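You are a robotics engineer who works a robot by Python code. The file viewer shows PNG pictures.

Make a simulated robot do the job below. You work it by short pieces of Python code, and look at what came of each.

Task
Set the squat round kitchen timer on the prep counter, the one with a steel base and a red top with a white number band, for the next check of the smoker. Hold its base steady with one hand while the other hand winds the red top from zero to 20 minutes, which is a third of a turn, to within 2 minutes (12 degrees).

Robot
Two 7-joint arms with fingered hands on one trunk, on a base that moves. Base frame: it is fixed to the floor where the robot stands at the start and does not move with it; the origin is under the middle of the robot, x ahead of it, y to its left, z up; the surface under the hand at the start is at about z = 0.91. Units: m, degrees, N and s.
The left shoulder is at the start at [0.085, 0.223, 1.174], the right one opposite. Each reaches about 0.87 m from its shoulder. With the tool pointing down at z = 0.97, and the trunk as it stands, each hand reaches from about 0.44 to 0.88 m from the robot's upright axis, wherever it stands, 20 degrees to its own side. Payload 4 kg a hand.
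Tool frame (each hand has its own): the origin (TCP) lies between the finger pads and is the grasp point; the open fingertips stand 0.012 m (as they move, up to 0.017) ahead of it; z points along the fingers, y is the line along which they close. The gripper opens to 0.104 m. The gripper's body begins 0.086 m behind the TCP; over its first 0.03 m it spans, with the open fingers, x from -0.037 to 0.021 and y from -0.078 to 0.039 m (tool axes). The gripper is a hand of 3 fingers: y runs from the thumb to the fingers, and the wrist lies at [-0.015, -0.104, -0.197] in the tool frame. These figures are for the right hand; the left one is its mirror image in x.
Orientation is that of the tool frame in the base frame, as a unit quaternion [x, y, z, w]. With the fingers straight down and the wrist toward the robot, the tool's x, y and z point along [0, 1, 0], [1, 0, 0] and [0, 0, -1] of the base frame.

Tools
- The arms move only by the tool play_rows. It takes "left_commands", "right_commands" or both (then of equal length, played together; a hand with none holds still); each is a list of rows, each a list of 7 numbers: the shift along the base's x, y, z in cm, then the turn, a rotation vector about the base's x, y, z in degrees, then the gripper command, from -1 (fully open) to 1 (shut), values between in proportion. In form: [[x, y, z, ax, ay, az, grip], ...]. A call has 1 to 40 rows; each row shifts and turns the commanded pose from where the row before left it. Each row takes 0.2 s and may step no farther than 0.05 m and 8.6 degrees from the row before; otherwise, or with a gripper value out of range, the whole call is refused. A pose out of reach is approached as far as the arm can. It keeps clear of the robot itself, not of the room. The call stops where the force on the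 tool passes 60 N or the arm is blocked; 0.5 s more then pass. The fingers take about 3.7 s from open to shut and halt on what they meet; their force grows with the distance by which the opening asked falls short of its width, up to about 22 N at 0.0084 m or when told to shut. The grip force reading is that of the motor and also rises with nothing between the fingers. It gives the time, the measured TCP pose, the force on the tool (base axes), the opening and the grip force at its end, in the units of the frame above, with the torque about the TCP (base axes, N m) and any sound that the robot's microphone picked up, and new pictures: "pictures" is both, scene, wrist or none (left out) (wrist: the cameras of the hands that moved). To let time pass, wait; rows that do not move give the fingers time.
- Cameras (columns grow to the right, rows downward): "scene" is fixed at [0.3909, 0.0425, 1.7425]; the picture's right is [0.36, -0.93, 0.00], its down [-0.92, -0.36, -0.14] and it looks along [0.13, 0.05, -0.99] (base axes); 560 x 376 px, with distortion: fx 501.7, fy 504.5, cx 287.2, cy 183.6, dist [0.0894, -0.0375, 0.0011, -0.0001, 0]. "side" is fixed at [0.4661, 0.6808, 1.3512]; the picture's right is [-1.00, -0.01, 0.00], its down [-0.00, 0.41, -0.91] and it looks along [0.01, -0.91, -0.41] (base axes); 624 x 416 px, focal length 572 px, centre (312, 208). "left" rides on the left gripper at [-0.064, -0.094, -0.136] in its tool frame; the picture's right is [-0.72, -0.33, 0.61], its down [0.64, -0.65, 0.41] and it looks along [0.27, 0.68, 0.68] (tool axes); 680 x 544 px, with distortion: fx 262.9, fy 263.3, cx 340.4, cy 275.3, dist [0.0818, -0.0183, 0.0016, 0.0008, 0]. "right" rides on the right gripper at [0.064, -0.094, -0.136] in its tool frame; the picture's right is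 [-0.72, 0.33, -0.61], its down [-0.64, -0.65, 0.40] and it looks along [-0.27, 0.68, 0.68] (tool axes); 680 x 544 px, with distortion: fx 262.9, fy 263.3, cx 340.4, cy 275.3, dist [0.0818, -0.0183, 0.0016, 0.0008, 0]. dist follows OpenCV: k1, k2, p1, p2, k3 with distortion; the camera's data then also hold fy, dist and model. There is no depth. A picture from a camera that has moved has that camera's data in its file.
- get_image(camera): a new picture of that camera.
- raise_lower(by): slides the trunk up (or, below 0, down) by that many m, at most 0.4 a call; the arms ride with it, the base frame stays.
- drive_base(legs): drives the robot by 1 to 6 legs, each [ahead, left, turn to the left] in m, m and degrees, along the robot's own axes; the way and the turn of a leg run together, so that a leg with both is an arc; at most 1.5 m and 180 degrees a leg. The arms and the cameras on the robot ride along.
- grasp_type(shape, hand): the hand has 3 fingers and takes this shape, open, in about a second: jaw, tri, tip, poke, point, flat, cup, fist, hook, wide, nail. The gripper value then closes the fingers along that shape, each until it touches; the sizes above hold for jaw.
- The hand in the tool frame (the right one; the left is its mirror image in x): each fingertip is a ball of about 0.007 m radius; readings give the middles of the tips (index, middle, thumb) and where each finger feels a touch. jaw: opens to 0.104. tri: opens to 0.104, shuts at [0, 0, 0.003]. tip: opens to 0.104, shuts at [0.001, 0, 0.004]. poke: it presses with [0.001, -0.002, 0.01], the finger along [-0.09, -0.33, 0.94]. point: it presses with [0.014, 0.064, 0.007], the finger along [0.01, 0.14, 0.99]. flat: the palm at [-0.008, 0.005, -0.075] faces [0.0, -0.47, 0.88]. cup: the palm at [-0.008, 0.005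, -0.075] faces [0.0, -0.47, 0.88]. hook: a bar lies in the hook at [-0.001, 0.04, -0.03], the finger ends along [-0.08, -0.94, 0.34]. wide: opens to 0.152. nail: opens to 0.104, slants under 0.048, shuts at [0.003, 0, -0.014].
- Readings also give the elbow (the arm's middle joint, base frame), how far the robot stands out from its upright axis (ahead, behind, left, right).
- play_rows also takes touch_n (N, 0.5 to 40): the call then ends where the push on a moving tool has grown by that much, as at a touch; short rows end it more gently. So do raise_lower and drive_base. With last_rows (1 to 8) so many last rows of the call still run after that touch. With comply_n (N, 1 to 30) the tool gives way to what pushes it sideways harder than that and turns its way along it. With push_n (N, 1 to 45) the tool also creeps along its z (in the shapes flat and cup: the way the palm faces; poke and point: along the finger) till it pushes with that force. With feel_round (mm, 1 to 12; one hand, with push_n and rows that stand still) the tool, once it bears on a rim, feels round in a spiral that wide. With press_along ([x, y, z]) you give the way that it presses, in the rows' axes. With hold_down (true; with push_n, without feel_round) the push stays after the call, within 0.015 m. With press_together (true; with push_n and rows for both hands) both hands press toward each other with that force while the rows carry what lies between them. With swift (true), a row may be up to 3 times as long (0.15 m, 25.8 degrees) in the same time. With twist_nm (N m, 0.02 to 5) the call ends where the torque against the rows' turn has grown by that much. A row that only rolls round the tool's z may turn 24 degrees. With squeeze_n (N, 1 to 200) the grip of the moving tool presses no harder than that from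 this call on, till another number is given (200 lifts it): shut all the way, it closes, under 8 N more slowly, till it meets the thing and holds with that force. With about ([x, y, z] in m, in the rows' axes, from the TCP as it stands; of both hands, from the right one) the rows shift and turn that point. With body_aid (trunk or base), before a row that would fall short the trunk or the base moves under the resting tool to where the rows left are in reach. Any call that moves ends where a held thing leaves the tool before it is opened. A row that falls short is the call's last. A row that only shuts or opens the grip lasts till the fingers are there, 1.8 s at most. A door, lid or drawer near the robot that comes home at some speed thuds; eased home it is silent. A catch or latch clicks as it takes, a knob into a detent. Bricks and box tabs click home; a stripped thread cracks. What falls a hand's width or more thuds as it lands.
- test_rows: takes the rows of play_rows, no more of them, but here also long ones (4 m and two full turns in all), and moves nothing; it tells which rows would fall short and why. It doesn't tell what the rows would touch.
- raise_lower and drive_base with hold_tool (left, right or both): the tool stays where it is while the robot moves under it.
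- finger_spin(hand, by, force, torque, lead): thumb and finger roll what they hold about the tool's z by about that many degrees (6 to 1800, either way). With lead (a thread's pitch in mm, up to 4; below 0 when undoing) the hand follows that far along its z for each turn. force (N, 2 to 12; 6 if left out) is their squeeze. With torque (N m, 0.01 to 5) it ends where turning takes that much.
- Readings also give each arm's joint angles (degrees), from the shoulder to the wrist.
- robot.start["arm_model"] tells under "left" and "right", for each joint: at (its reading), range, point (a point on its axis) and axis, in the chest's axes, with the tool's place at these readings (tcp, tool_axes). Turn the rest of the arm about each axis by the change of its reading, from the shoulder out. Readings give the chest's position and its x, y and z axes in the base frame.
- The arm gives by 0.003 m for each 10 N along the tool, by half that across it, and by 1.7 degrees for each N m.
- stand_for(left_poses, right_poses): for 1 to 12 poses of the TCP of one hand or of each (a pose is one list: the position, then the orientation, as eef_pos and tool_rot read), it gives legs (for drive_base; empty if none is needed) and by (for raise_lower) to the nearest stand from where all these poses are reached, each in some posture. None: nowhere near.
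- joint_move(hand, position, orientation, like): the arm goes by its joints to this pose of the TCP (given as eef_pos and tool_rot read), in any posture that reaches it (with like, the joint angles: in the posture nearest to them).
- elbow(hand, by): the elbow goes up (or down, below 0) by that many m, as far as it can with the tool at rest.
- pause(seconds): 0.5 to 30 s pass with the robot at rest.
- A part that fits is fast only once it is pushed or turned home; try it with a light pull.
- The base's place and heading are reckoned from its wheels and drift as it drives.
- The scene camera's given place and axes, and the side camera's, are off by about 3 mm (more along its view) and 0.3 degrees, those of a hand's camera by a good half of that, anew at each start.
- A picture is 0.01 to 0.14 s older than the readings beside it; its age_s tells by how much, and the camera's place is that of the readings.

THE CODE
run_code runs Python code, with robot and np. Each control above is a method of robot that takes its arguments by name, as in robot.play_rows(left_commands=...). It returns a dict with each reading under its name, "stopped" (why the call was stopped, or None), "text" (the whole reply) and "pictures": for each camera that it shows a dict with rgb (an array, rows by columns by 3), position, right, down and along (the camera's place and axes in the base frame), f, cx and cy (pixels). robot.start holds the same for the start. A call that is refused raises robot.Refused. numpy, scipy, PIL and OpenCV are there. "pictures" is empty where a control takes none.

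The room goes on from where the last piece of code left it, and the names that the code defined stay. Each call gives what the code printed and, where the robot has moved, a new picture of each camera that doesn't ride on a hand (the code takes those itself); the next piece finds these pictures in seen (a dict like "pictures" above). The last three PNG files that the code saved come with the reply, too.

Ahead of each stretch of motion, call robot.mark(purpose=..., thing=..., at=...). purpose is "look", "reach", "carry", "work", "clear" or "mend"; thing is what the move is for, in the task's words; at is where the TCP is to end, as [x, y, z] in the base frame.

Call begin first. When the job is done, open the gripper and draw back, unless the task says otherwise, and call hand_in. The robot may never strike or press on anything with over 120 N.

Request:
begin()

```text
The code runs in /workdir/runs/start0.
clock: 0.0
left_eef_pos: [0.445, 0.2629, 1.1601]
left_tool_rot: [0.707, 0.707, -0.001, -0.001]
left_wrist_force: [0.2, -0.2, -0.1]
left_moment: [0.0, 0.03, -0.02]
left_finger_gap: 0.1039
left_finger_force: 0.1
left_shape: jaw
left_fingertips: [[-0.0062, 0.0585, 0.003], [0.0108, 0.0587, 0.0039], [-0.0003, -0.0581, 0.0014]]
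left_joint angles: [47.3, 67.4, 1.8, 131.5, 76.8, -114.9, 52.8]
left_elbow: [0.2558, 0.498, 1.1312]
right_eef_pos: [0.5223, -0.1174, 1.1174]
right_tool_rot: [0.707, 0.707, 0.0, -0.001]
right_wrist_force: [0.0, 0.1, 0.8]
right_moment: [-0.01, -0.01, 0.01]
right_finger_gap: 0.1035
right_finger_force: 0.1
right_shape: jaw
right_fingertips: [[0.0062, 0.0573, 0.0032], [-0.0108, 0.0587, 0.0044], [-0.0003, -0.059, 0.0025]]
right_joint angles: [64.2, 45.3, -27.0, 121.6, 55.6, -115.4, 62.2]
right_elbow: [0.3595, -0.3828, 1.121]
trunk travel left (down, up): [-0.583, 0.357]
robot x, y, heading: [0.0011, 0.0016, -0.1]
stands out: [0.598, 0.304, 0.574, 0.461]
chest position: [0.0033, 0.0008, 1.1673]
chest axes: [[1.0, 0.0, -0.0025], [0.0, 1.0, -0.0007], [0.0025, 0.0007, 1.0]]
at 0 s; pictures: scene, side
```

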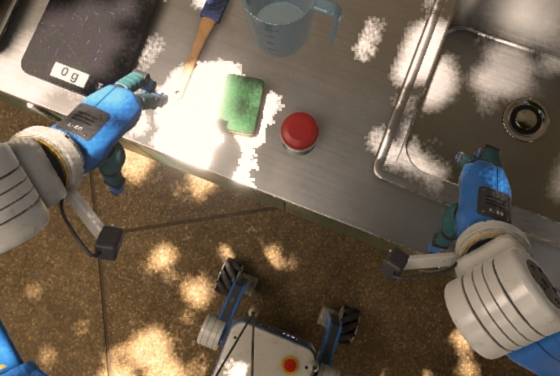

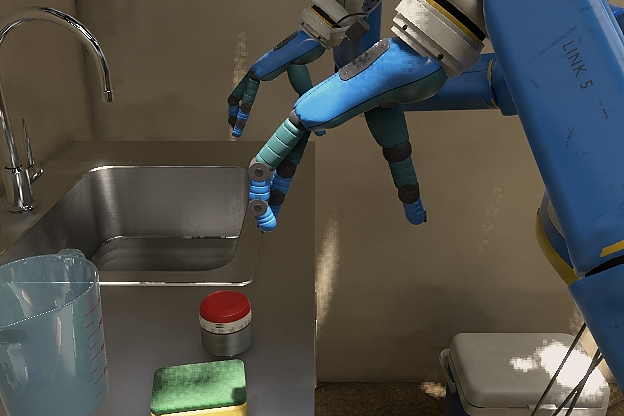

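```python
from PIL import Image
import cv2, json
print(robot.start.keys())
for k,v in robot.start.items():
    if k not in('pictures','text'): print(k,v)
P={}
for c in ['scene','side','left','right']:
    r=robot.get_image(camera=c)
    P[c]=r['pictures'][c]
    print(c,{k:v for k,v in P[c].items() if k!='rgb'})
def crop(p,box,s,name):
    im=Image.fromarray(p['rgb']).crop(box); im=im.resize((im.width*s,im.height*s),Image.BICUBIC); im.save(name); return im
crop(P['side'],(180,275,270,370),9,'a.png')
crop(P['scene'],(260,95,340,175),10,'b.png')
Image.fromarray(np.hstack([P['left']['rgb'],P['right']['rgb']])).save('c.png')
```

```text
dict_keys(['stopped', 'text', 'clock', 'left_eef_pos', 'left_tool_rot', 'left_wrist_force', 'left_moment', 'left_finger_gap', 'left_finger_force', 'left_shape', 'left_fingertips', 'left_joint angles', 'left_elbow', 'right_eef_pos', 'right_tool_rot', 'right_wrist_force', 'right_moment', 'right_finger_gap', 'right_finger_force', 'right_shape', 'right_fingertips', 'right_joint angles', 'right_elbow', 'trunk travel left (down, up)', 'robot x, y, heading', 'stands out', 'chest position', 'chest axes', 'pictures', 'arm_model'])
stopped None
clock 0.0
left_eef_pos [0.445, 0.2629, 1.1601]
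left_tool_rot [0.707, 0.707, -0.001, -0.001]
left_wrist_force [0.2, -0.2, -0.1]
left_moment [0.0, 0.03, -0.02]
left_finger_gap 0.1039
left_finger_force 0.1
left_shape jaw
left_fingertips [[-0.0062, 0.0585, 0.003], [0.0108, 0.0587, 0.0039], [-0.0003, -0.0581, 0.0014]]
left_joint angles [47.3, 67.4, 1.8, 131.5, 76.8, -114.9, 52.8]
left_elbow [0.2558, 0.498, 1.1312]
right_eef_pos [0.5223, -0.1174, 1.1174]
right_tool_rot [0.707, 0.707, 0.0, -0.001]
right_wrist_force [0.0, 0.1, 0.8]
right_moment [-0.01, -0.01, 0.01]
right_finger_gap 0.1035
right_finger_force 0.1
right_shape jaw
right_fingertips [[0.0062, 0.0573, 0.0032], [-0.0108, 0.0587, 0.0044], [-0.0003, -0.059, 0.0025]]
right_joint angles [64.2, 45.3, -27.0, 121.6, 55.6, -115.4, 62.2]
right_elbow [0.3595, -0.3828, 1.121]
trunk travel left (down, up) [-0.583, 0.357]
robot x, y, heading [0.0011, 0.0016, -0.1]
stands out [0.598, 0.304, 0.574, 0.461]
chest position [0.0033, 0.0008, 1.1673]
chest axes [[1.0, 0.0, -0.0025], [0.0, 1.0, -0.0007], [0.0025, 0.0007, 1.0]]
arm_model {'left': {'at': [47.26, 67.36, 1.84, 131.47, 76.84, -114.93, 52.82], 'range': [[-66.0, 170.0], [-23.0, 147.0], [-147.0, 147.0], [2.0, 144.0], [-164.0, 164.0], [-115.0, 115.0], [-172.0, 172.0]], 'point': [[0.0671, 0.1542, 0.0011], [0.0823, 0.2222, 0.0076], [0.1275, 0.305, -0.0103], [0.2527, 0.4921, -0.0304], [0.295, 0.4334, 0.0481], [0.3345, 0.2761, 0.1931], [0.3678, 0.2762, 0.1493]], 'axis': [[0.0007, -0.9551, -0.2962], [0.677, -0.2175, 0.7031], [-0.4709, -0.8623, 0.1866], [0.5871, -0.4641, -0.6632], [-0.1817, 0.7229, -0.6667], [-0.6344, -0.6042, -0.4822], [-0.6047, -0.0006, 0.7964]], 'slides': [False, False, False, False, False, False, False], 'tcp': [0.4397, 0.2612, -0.0037], 'tool_axes': [[-0.0002, 1.0, 0.0006], [1.0, 0.0002, 0.0037], [0.0037, 0.0006,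 -1.0]]}, 'right': {'at': [64.23, 45.34, -26.95, 121.63, 55.57, -115.38, 62.22], 'range': [[-66.0, 170.0], [-23.0, 147.0], [-147.0, 147.0], [2.0, 144.0], [-164.0, 164.0], [-115.0, 115.0], [-172.0, 172.0]], 'point': [[0.0671, -0.1558, 0.0009], [0.0857, -0.2223, 0.0121], [0.162, -0.2765, -0.0095], [0.3574, -0.3851, -0.0431], [0.3945, -0.3083, 0.0211], [0.4111, -0.1345, 0.1508], [0.4444, -0.1345, 0.1071]], 'axis': [[-0.0007, -0.9555, 0.2949], [-0.4326, -0.2656, -0.8616], [0.7945, -0.5639, -0.2252], [-0.1837, -0.5767, 0.796], [0.0761, 0.799, 0.5964], [0.7045, -0.4664, 0.5349], [0.6049, 0.0004, -0.7963]], 'slides': [False, False, False, False, False, False, False], 'tcp': [0.5163, -0.1193, -0.046], 'tool_axes': [[0.0001, 1.0, 0.0005], [1.0, -0.0001, 0.0038], [0.0038, 0.0005, -1.0]]}}
scene {'position': array([0.3909, 0.0425, 1.7425]), 'right': array([ 0.3599, -0.933 ,  0.    ]), 'down': array([-0.9242, -0.3565, -0.1372]), 'along': array([ 0.128 ,  0.0494, -0.9905]), 'f': 501.7, 'cx': 287.2, 'cy': 183.6, 'fy': 504.5, 'dist': array([ 0.0894, -0.0375,  0.0011, -0.0001,  0.    ]), 'model': 'radial', 'age_s': 0.063}
side {'position': array([0.4661, 0.6808, 1.3512]), 'right': array([-1.    , -0.0091,  0.    ]), 'down': array([-0.0037,  0.4066, -0.9136]), 'along': array([ 0.0084, -0.9136, -0.4066]), 'f': 571.5, 'cx': 312.0, 'cy': 208.0, 'age_s': 0.041}
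left {'position': array([0.3512, 0.1982, 1.2957]), 'right': array([-0.3276, -0.7202, -0.6116]), 'down': array([-0.6529,  0.6404, -0.4045]), 'along': array([ 0.683 ,  0.2668, -0.68  ]), 'f': 262.9, 'cx': 340.4, 'cy': 275.3, 'fy': 263.3, 'dist': array([ 0.0818, -0.0183,  0.0016,  0.0008,  0.    ]), 'model': 'radial', 'age_s': 0.031}
right {'position': array([ 0.4282, -0.0541,  1.2532]), 'right': array([ 0.3274, -0.7193,  0.6127]), 'down': array([-0.6536, -0.6407, -0.4029]), 'along': array([ 0.6823, -0.2686, -0.68  ]), 'f': 262.9, 'cx': 340.4, 'cy': 275.3, 'fy': 263.3, 'dist': array([ 0.0818, -0.0183,  0.0016,  0.0008,  0.    ]), 'model': 'radial', 'age_s': 0.032}
at 0 s; pictures: a.png, b.png, c.png
```

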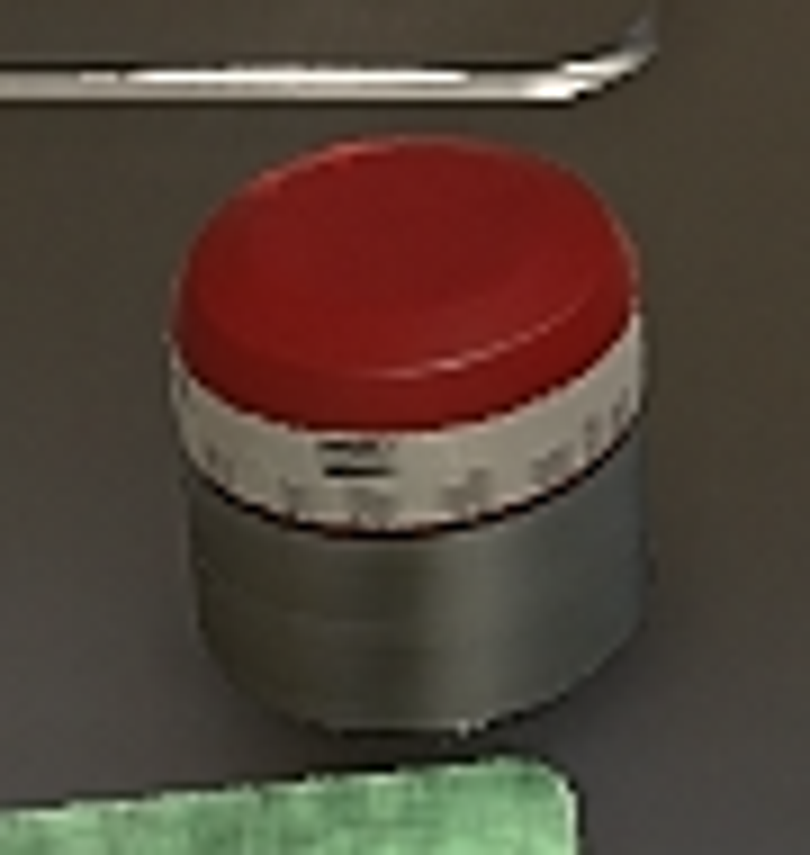

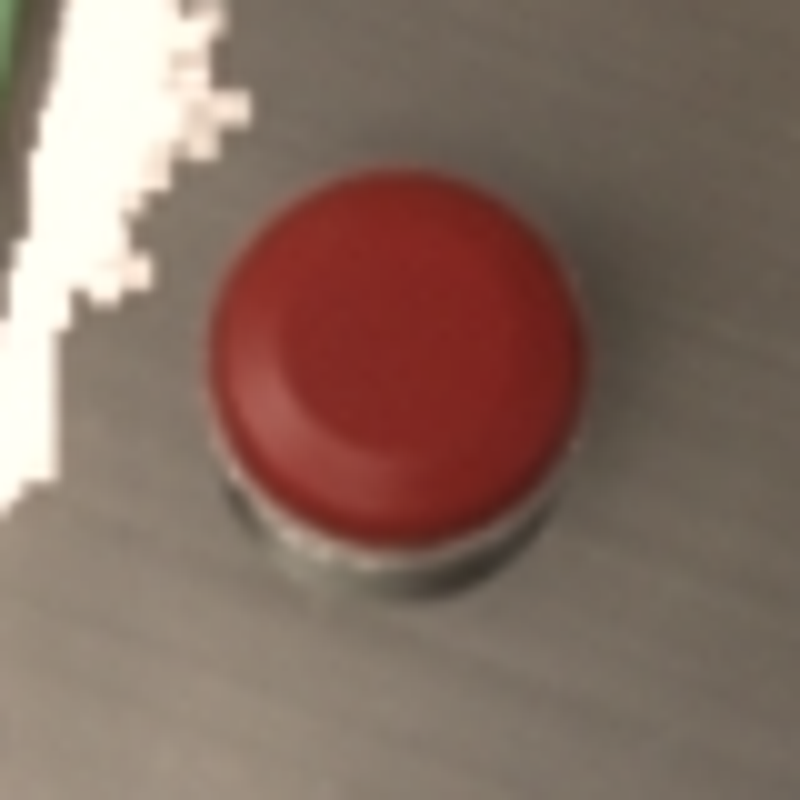

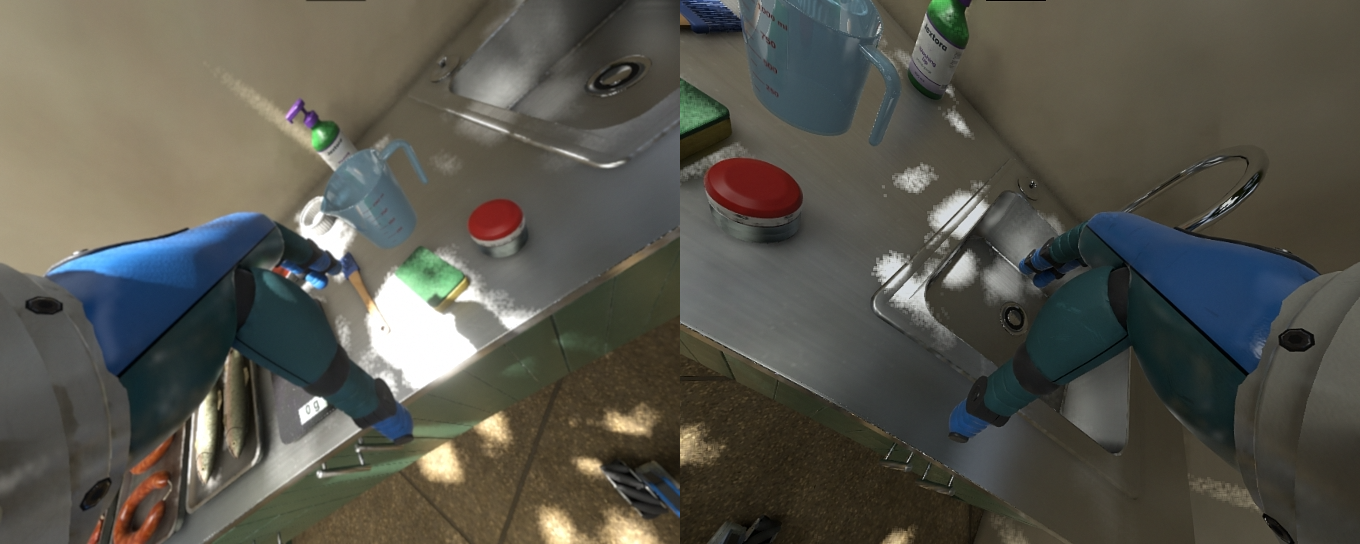

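```python
from scipy.spatial.transform import Rotation as Rot
from scipy.optimize import least_squares
np.set_printoptions(precision=4,suppress=True,linewidth=150)
def KD(p):
    K=np.array([[p['f'],0,p['cx']],[0,p.get('fy',p['f']),p['cy']],[0,0,1.]]); D=np.array(p.get('dist',np.zeros(5)),float); return K,D
def Rc(p): return np.array([p['right'],p['down'],p['along']])
def proj(p,X):
    X=np.atleast_2d(X).astype(float); K,D=KD(p)
    Xc=(X-p['position'])@Rc(p).T
    uv,_=cv2.projectPoints(Xc,np.zeros(3),np.zeros(3),K,D); return uv[:,0]
def ray(p,u,v):
    K,D=KD(p); n=cv2.undistortPointsIter(np.array([[[u,v]]],float),K,D,None,None,(3,100,1e-9))[0,0]
    d=np.array([n[0],n[1],1])@Rc(p); return d/np.linalg.norm(d)
def onz(p,u,v,z):
    d=ray(p,u,v); return p['position']+d*(z-p['position'][2])/d[2]
def tri(obs):
    A=np.zeros((3,3));b=np.zeros(3)
    for p,u,v in obs:
        d=ray(p,u,v);M=np.eye(3)-np.outer(d,d);A+=M;b+=M@p['position']
    X=np.linalg.solve(A,b); return X,[proj(p,X)[0]-[u,v] for p,u,v in obs]
print(tri([(P['scene'],299.8,129),(P['side'],225,302),(P['left'],496,216),(P['right'],75,181)]))
crop(P['left'],(450,180,550,280),9,'a.png')
crop(P['right'],(10,140,140,260),8,'b.png')
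crop(P['scene'],(130,0,470,250),4,'c.png')
```

```text
(array([0.5759, 0.0988, 0.9697]), [array([-3.6712,  0.4393]), array([ 0.2021, -1.3529]), array([-2.4614, -1.4847]), array([5.9803, 6.0849])])
at 0 s; pictures: a.png, b.png, c.png
```

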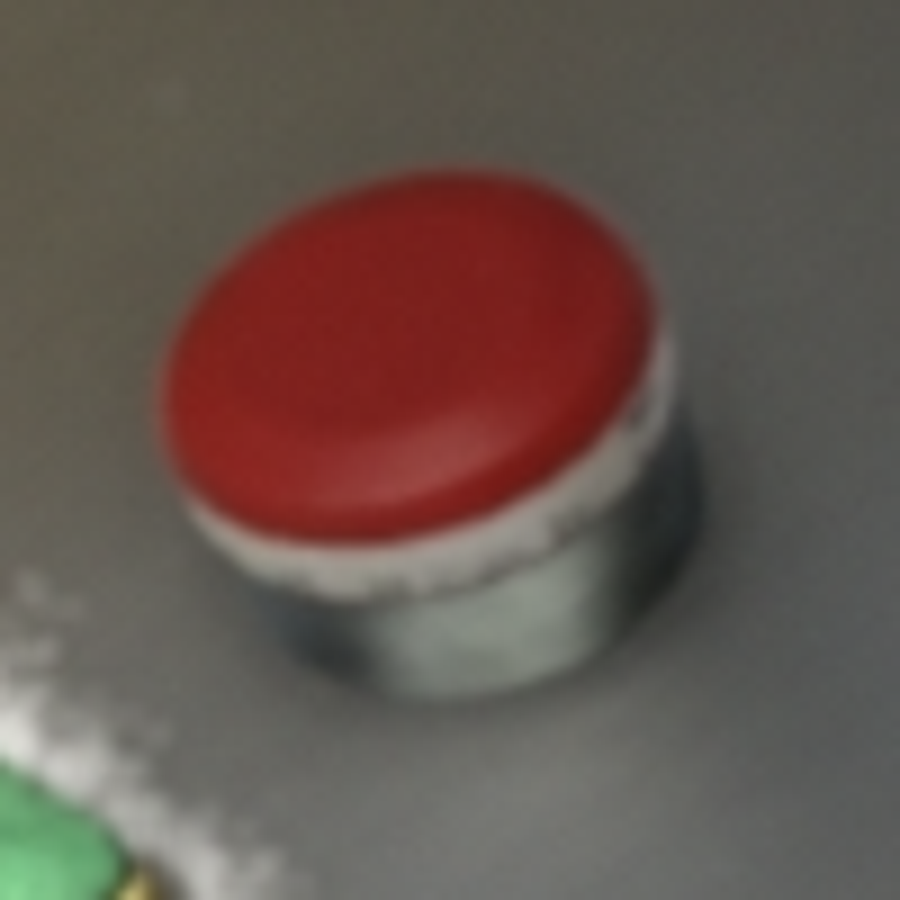

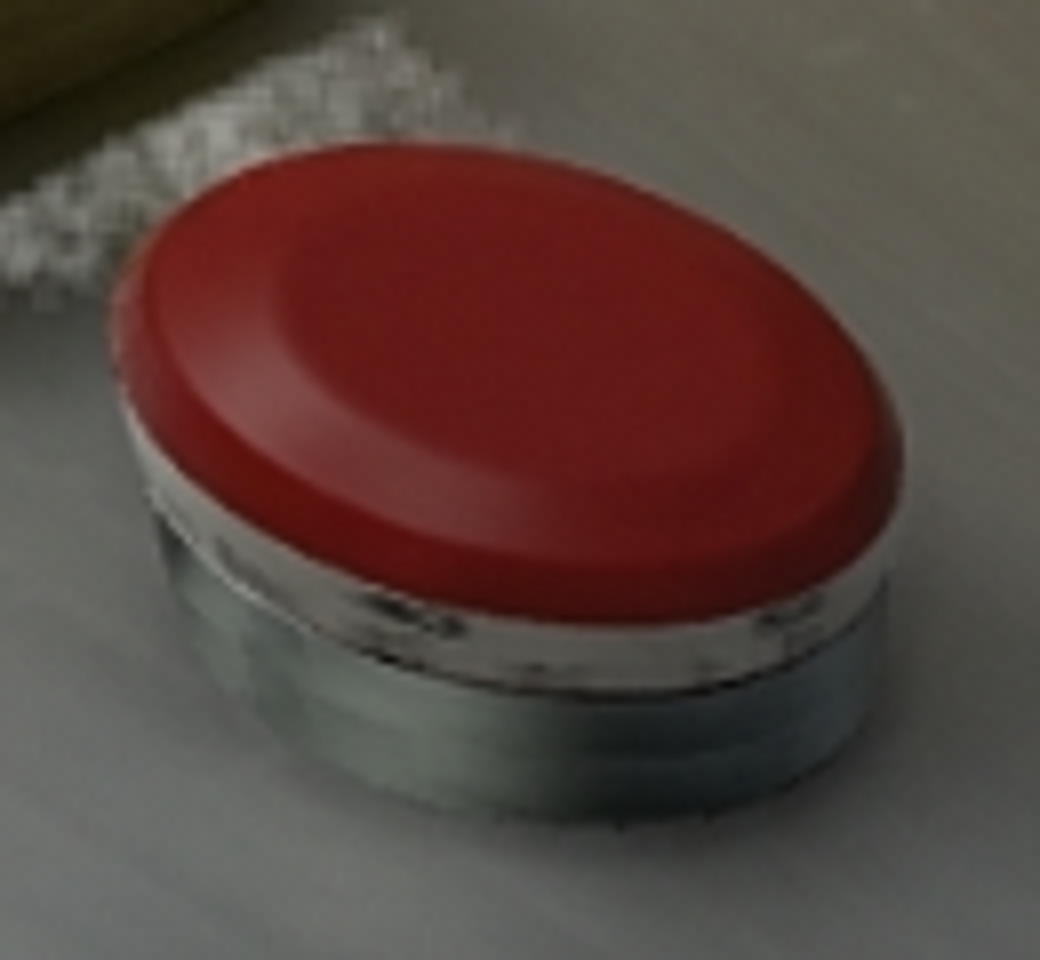

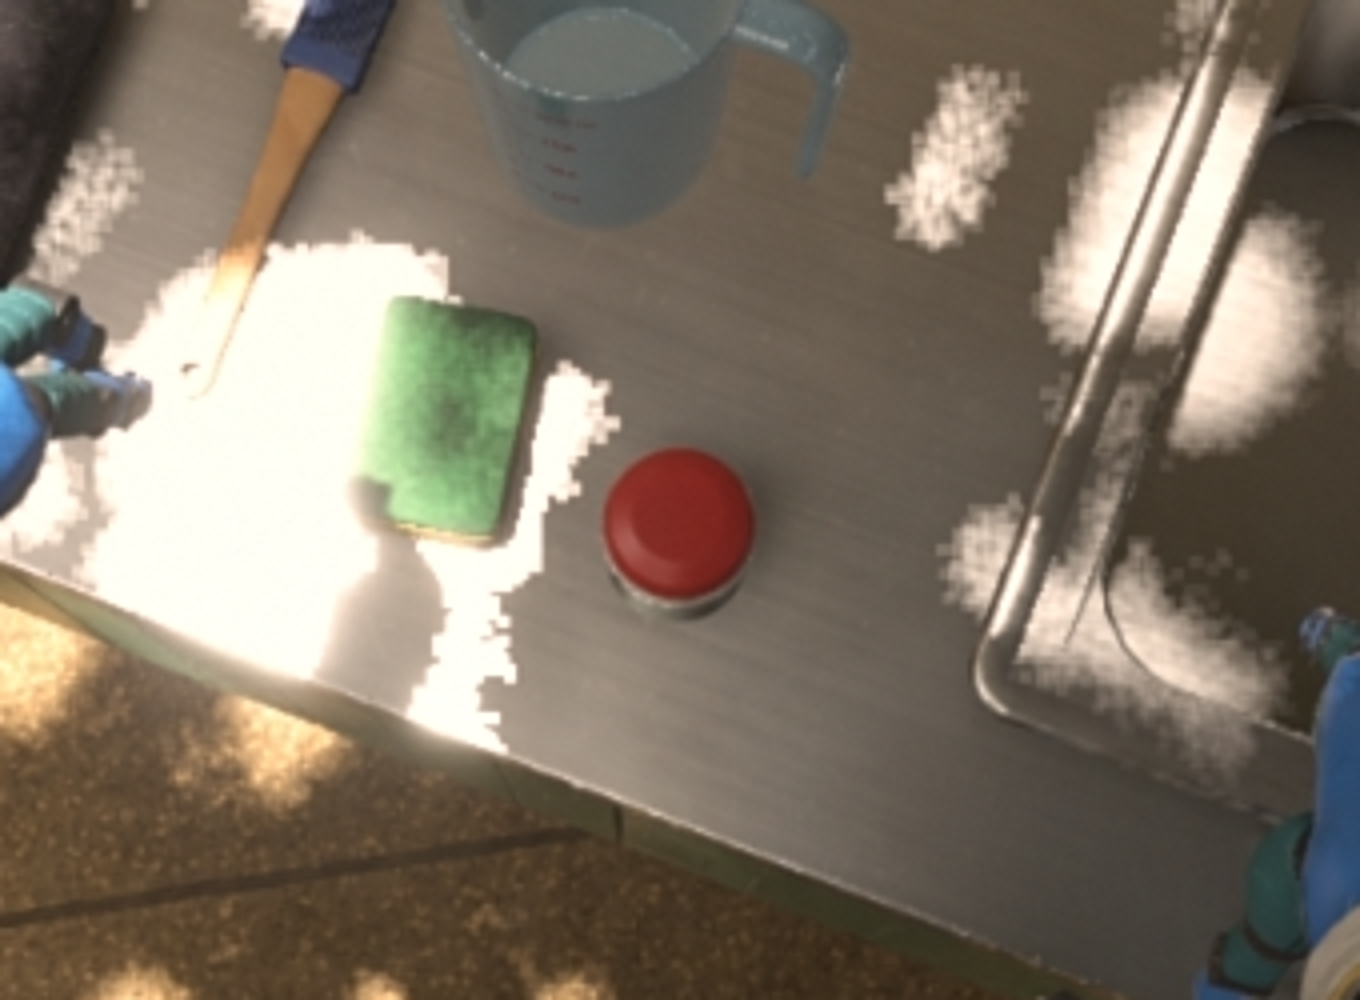

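```python
def cv_(pts,o,s): return np.array(pts,float)/s+np.array(o)-0.5
obs={
'side':{k:cv_(v,(180,275),9) for k,v in dict(
A=[(172,345),(200,385),(260,417),(330,431),(400,433),(470,423),(540,397),(600,360),(640,312)],
B=[(180,440),(215,480),(270,510),(330,524),(400,526),(470,514),(540,490),(600,455),(640,412)],
C=[(200,635),(240,690),(300,722),(380,735),(460,730),(540,700),(610,655),(650,595)],
E=[(360,377),(420,373),(480,358),(540,332),(580,305),(260,183),(340,148)]).items()},
'right':{k:cv_(v,(10,140),8) for k,v in dict(
A=[(120,385),(170,470),(250,535),(350,582),(450,610),(550,625),(650,627),(750,610),(830,577),(890,525)],
B=[(150,495),(220,570),(300,625),(400,665),(500,688),(600,697),(700,692),(780,668),(850,625)],
C=[(250,700),(330,765),(430,803),(530,820),(620,822),(710,812),(790,780),(860,720)],
D=[(275,290),(310,370),(400,440),(500,472),(600,480),(700,462),(770,410),(780,370),(300,220)],
E=[(150,290),(190,390),(270,470),(400,535),(520,562),(640,565),(760,540),(850,480),(400,142),(600,175),(780,285)]).items()},
'left':{k:cv_(v,(450,180),9) for k,v in dict(
A=[(190,490),(250,532),(340,547),(440,528),(540,480),(610,420),(655,350)],
B=[(260,585),(340,600),(430,592),(520,560),(600,505),(660,430)],
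C=[(300,660),(380,692),(460,698),(550,678),(630,630),(690,560)],
E=[(300,210),(400,173),(480,168)]).items()},
'scene':{k:cv_(v,(260,95),10) for k,v in dict(
A=[(210,360),(590,360),(400,550),(265,490),(535,490)],
C=[(400,600),(480,580),(550,510),(300,570)],
D=[(280,340),(310,415),(390,452),(520,340)],E=[(400,170)]).items()}}
cams=list(obs)
def adj(p,d):
    q=dict(p); R=Rot.from_rotvec(d[3:]).as_matrix(); q['position']=p['position']+d[:3]
    for k in('right','down','along'): q[k]=R@p[k]
    return q
th=np.linspace(0,2*np.pi,721)
def circ(c,r,z): return np.c_[c[0]+r*np.cos(th),c[1]+r*np.sin(th),np.full_like(th,z)]
def sd(uv,pts):
    return np.array([cv2.pointPolygonTest((uv*100).astype(np.float32).reshape(-1,1,2),(float(a*100),float(b*100)),True)/100 for a,b in pts])
def res(x):
    c=x[:2]; rings=dict(A=(x[2],x[3]),B=(x[2],x[4]),C=(x[5],x[6]),D=(x[7],x[8]),E=(x[9],x[10])); out=[]
    for i,cn in enumerate(cams):
        d=x[11+6*i:17+6*i]; p=adj(P[cn],d); s=1 if cn in('scene','side') else .55
        out+=list(d[:3]/(.002*s))+list(d[3:]/(.0035*s))
        for k,pts in obs[cn].items(): out+=list(sd(proj(p,circ(c,*rings[k])),pts)/.5)
    return np.array(out)
x0=np.r_[.576,.099,.03,.955,.942,.03,.91,.018,.97,.027,.966,np.zeros(24)]
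def jac(x):
    J=[]
    for i in range(len(x)):
        e=np.zeros(len(x));e[i]=1e-4;J.append((res(x+e)-res(x-e))/2e-4)
    return np.array(J).T
s=least_squares(res,x0,jac=jac,x_scale=1e-3)
print(s.x[:11],s.cost); print(s.x[11:].reshape(4,6)); print(np.sqrt(np.diag(np.linalg.inv(s.jac.T@s.jac)))[:11])
ADJ={cn:s.x[11+6*i:17+6*i] for i,cn in enumerate(cams)}
sc=adj(P['scene'],ADJ['scene'])
for n,(u,v,z) in dict(sp1=(392,297,.94),sp2=(537,318,.94),sp3=(497,538,.94),sp4=(352,515,.94),edge1=(0,560,.91),edge2=(1180,1000,.91),edge3=(620,800,.91),sink=(980,690,.915),sink2=(1215,0,.915),jug=(605,228,.91),jugrim=(600,98,1.05),handle=(805,180,.95),handletop=(840,50,1.04),brush=(195,395,.915)).items():
    print(n,onz(sc,130+u/4-.5,v/4-.5,z))
```

```text
[0.5767 0.1023 0.0312 0.9611 0.9465 0.0303 0.9128 0.0192 0.9721 0.0275 0.9678] 38.47441661396229
[[ 0.0003 -0.0008 -0.0009  0.0009  0.001   0.0003]
 [-0.0001 -0.0009  0.0008 -0.0011  0.0014 -0.0004]
 [ 0.0003  0.0004 -0.0006  0.0004 -0.0009  0.0004]
 [-0.001   0.0026  0.0004  0.0065  0.0021  0.0016]]
[0.0012 0.0009 0.0002 0.0017 0.0018 0.0003 0.0019 0.0002 0.0017 0.0002 0.0017]
sp1 [0.6268 0.249  0.94  ]
sp2 [0.6402 0.1897 0.94  ]
sp3 [0.5481 0.171  0.94  ]
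sp4 [0.5356 0.2299 0.94  ]
edge1 [0.4695 0.3671 0.91  ]
edge2 [ 0.4759 -0.1556  0.91  ]
edge3 [0.4692 0.0867 0.91  ]
sink [ 0.5655 -0.0367  0.915 ]
sink2 [ 0.8826 -0.0276  0.915 ]
jug [0.6973 0.1823 0.91  ]
jugrim [0.6901 0.1785 1.05  ]
handle [0.731  0.1062 0.95  ]
handletop [0.7428 0.1047 1.04  ]
brush [0.5641 0.3171 0.915 ]
at 0 s; pictures: none, as the robot has not moved
```

```python
C=np.array([.5767,.1023])
def unwrap(p,c=None,r=.031,z0=.908,z1=.975,ppd=4,a0=0,a1=360):
    c=C if c is None else c
    a=np.radians(np.arange(a0,a1,1/ppd)); dz=r*np.radians(1/ppd); z=np.arange(z1,z0,-dz)
    A,Z=np.meshgrid(a,z); X=np.stack([c[0]+r*np.cos(A),c[1]+r*np.sin(A),Z],-1)
    uv=proj(p,X.reshape(-1,3)).reshape(A.shape+(2,)).astype(np.float32)
    im=cv2.remap(p['rgb'],uv[...,0],uv[...,1],cv2.INTER_CUBIC)
    vis=((p['position'][0]-X[...,0])*np.cos(A)+(p['position'][1]-X[...,1])*np.sin(A))>0
    im=im.astype(float); im*=235/max(np.percentile(im[vis],99),1); im=np.clip(im,0,255).astype(np.uint8); im[~vis]=0
    for d in range(int(np.ceil(a0/30)*30),int(a1),30):
        x=int((d-a0)*ppd); cv2.line(im,(x,0),(x,15),(255,255,0),1); cv2.putText(im,str(d),(x+2,28),0,.5,(255,255,0),1)
    return im
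Image.fromarray(np.vstack([unwrap(adj(P[c],ADJ[c])) for c in('side','left','right')])).save('a.png')
crop(P['side'],(200,0,520,260),4,'b.png')
```

```text
at 0 s; pictures: a.png, b.png
```

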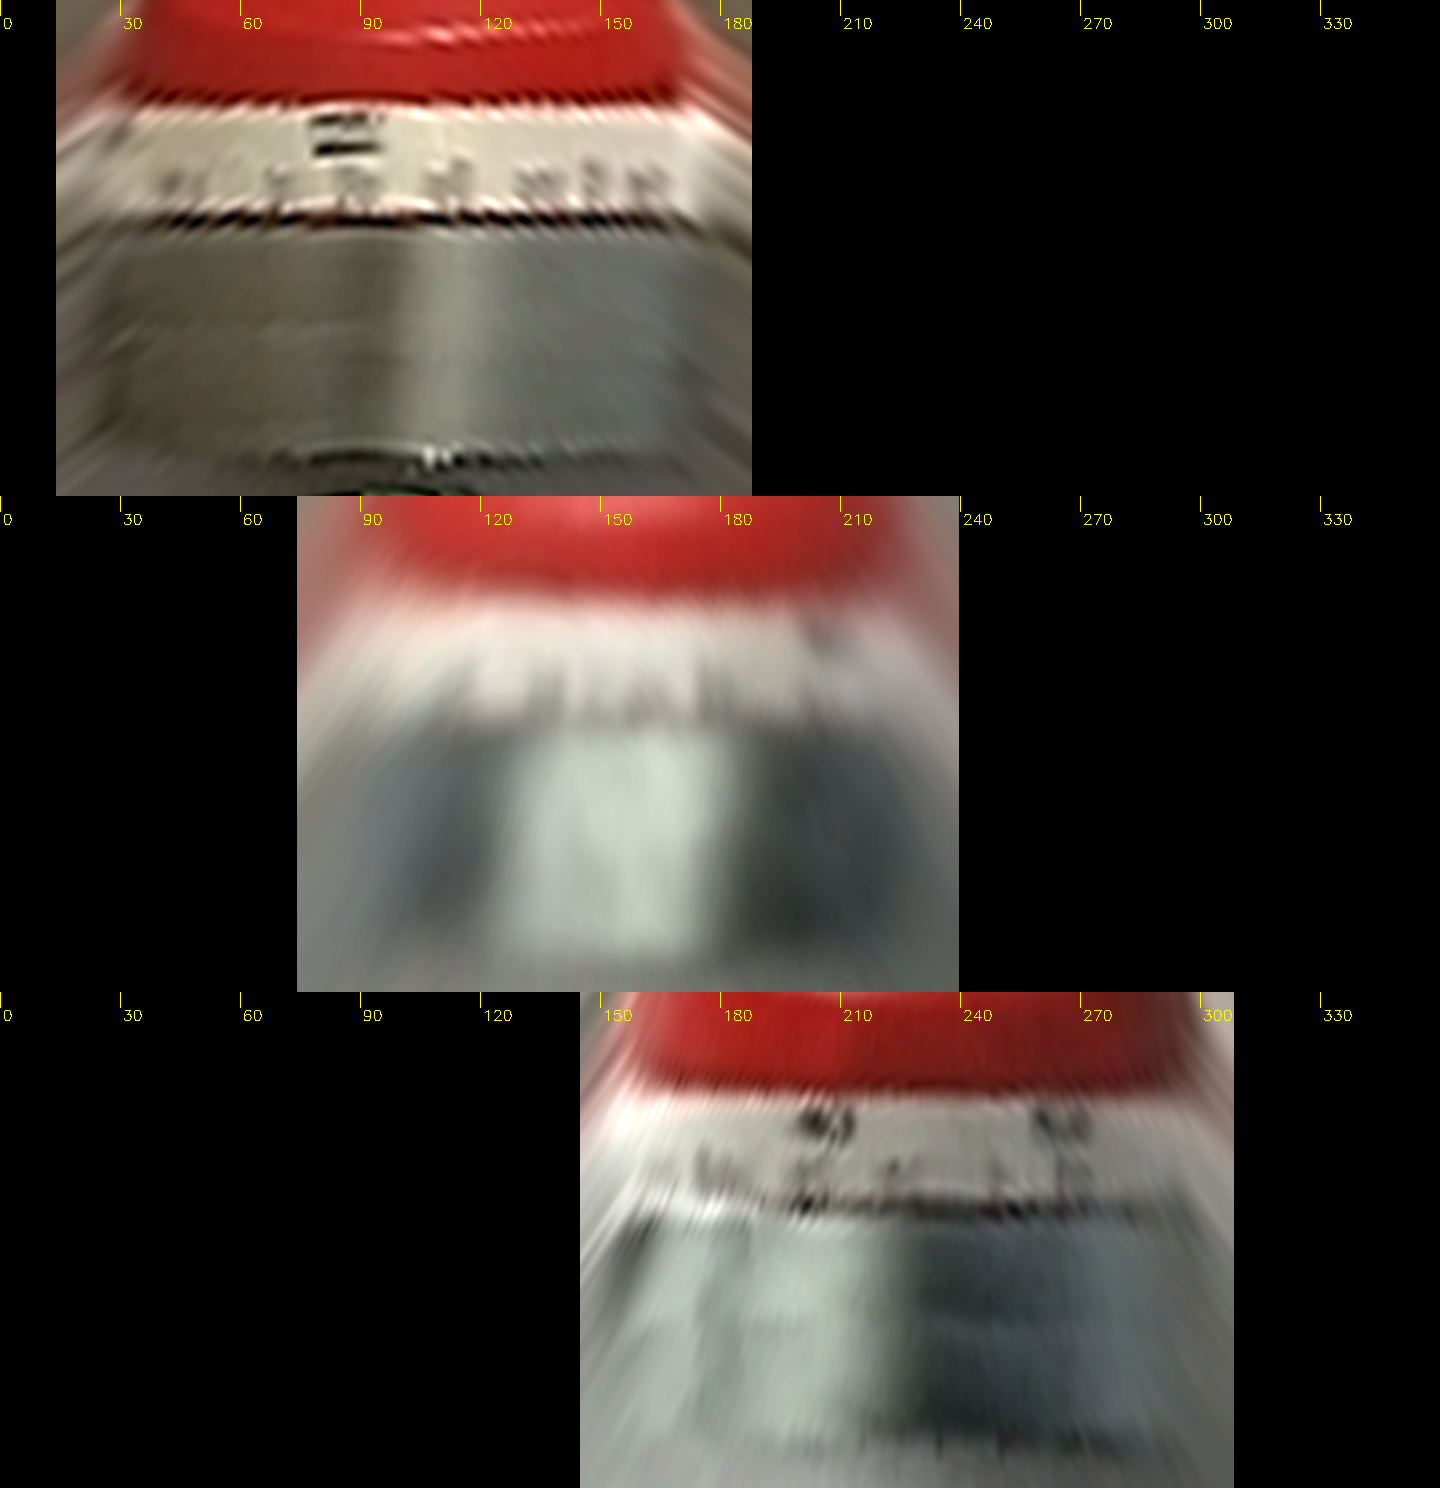

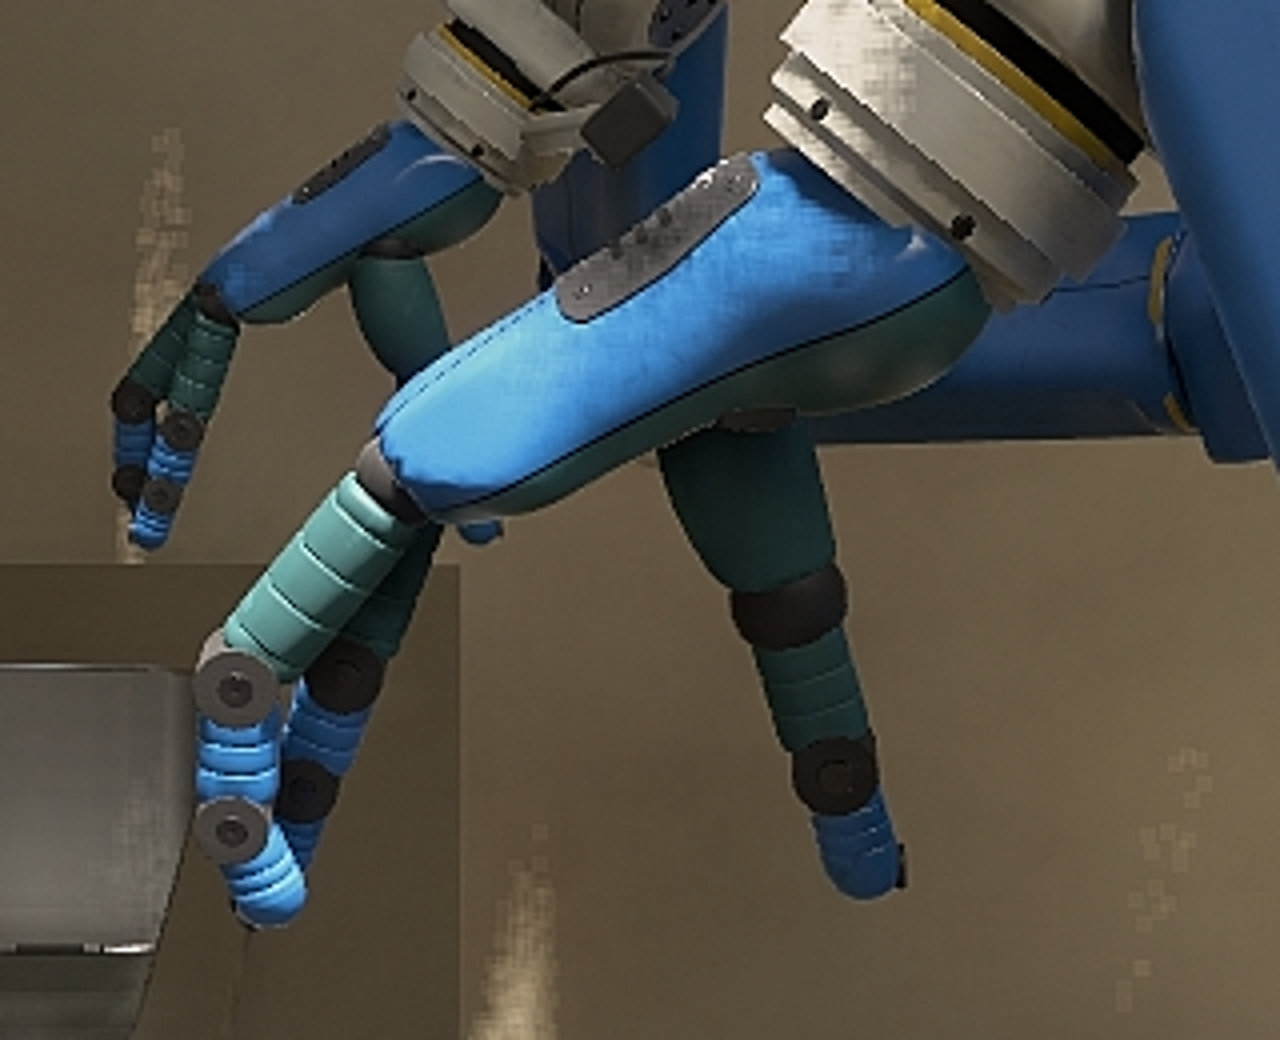

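```python
def Rhold(a,pitch,roll=0):
    a,p=np.radians([a,pitch]); z=np.array([np.cos(a)*np.cos(p),np.sin(a)*np.cos(p),-np.sin(p)]); y=np.array([np.sin(a),-np.cos(a),0]); x=np.cross(y,z)
    return Rot.from_matrix(np.c_[x,y,z])*Rot.from_euler('z',roll,degrees=True)
def Rtop(psi):
    s=np.radians(psi); y=np.array([np.cos(s),np.sin(s),0]); z=np.array([0,0,-1.]); return Rot.from_matrix(np.c_[np.cross(y,z),y,z])
def row(p0,R0,p1,R1,g): return list((np.array(p1)-p0)*100)+list((R1*R0.inv()).as_rotvec(degrees=True))+[g]
S=robot.start
pr,Rr=np.array(S['right_eef_pos']),Rot.from_quat(S['right_tool_rot'])
pl,Rl=np.array(S['left_eef_pos']),Rot.from_quat(S['left_tool_rot'])
for a,pt in[(60,20),(75,20),(90,20)]:
    R=Rhold(a,pt); pg=np.r_[C,.933]; pp=pg-R.apply([0,0,.07])
    r=robot.test_rows(right_commands=[row(pr,Rr,pp,R,-1),row(pp,R,pg,R,-1)]); print(a,pt,r['text'])
print(r.keys())
for ps in(20,0,-15,-30):
    R=Rtop(ps); pg=np.r_[C,.958]; pp=pg+[0,0,.06]
    r=robot.test_rows(left_commands=[row(pl,Rl,pp,R,-1),row(pp,R,pg,R,-1)]+[[0,0,0,0,0,-15,-1]]*9); print(ps,r['text'])
sdc=adj(P['side'],ADJ['side'])
crop(P['side'],(0,220,200,416),5,'a.png'); crop(P['left'],(290,110,460,280),6,'b.png'); crop(P['scene'],(370,130,560,376),5,'c.png')
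```

```text
60 20 every row is in reach
right fingertips at the last pose, as now bent (base frame): [[0.628, 0.076, 0.939], [0.626, 0.072, 0.923], [0.525, 0.132, 0.934]]
75 20 every row is in reach
right fingertips at the last pose, as now bent (base frame): [[0.632, 0.091, 0.939], [0.632, 0.086, 0.923], [0.519, 0.118, 0.934]]
90 20 every row is in reach
right fingertips at the last pose, as now bent (base frame): [[0.633, 0.106, 0.939], [0.634, 0.101, 0.923], [0.516, 0.103, 0.934]]
dict_keys(['stopped', 'text', 'every row is in reach', 'right fingertips at the last pose, as now bent (base frame)', 'pictures'])
20 every row is in reach
left fingertips at the last pose, as now bent (base frame): [[0.546, 0.051, 0.956], [0.561, 0.043, 0.955], [0.601, 0.155, 0.957]]
0 every row is in reach
left fingertips at the last pose, as now bent (base frame): [[0.531, 0.065, 0.956], [0.542, 0.052, 0.955], [0.618, 0.143, 0.957]]
-15 every row is in reach
left fingertips at the last pose, as now bent (base frame): [[0.523, 0.078, 0.956], [0.53, 0.062, 0.955], [0.627, 0.131, 0.957]]
-30 every row is in reach
left fingertips at the last pose, as now bent (base frame): [[0.518, 0.092, 0.956], [0.522, 0.075, 0.955], [0.633, 0.117, 0.957]]
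at 0 s; pictures: scene, side, a.png, b.png, c.png
```

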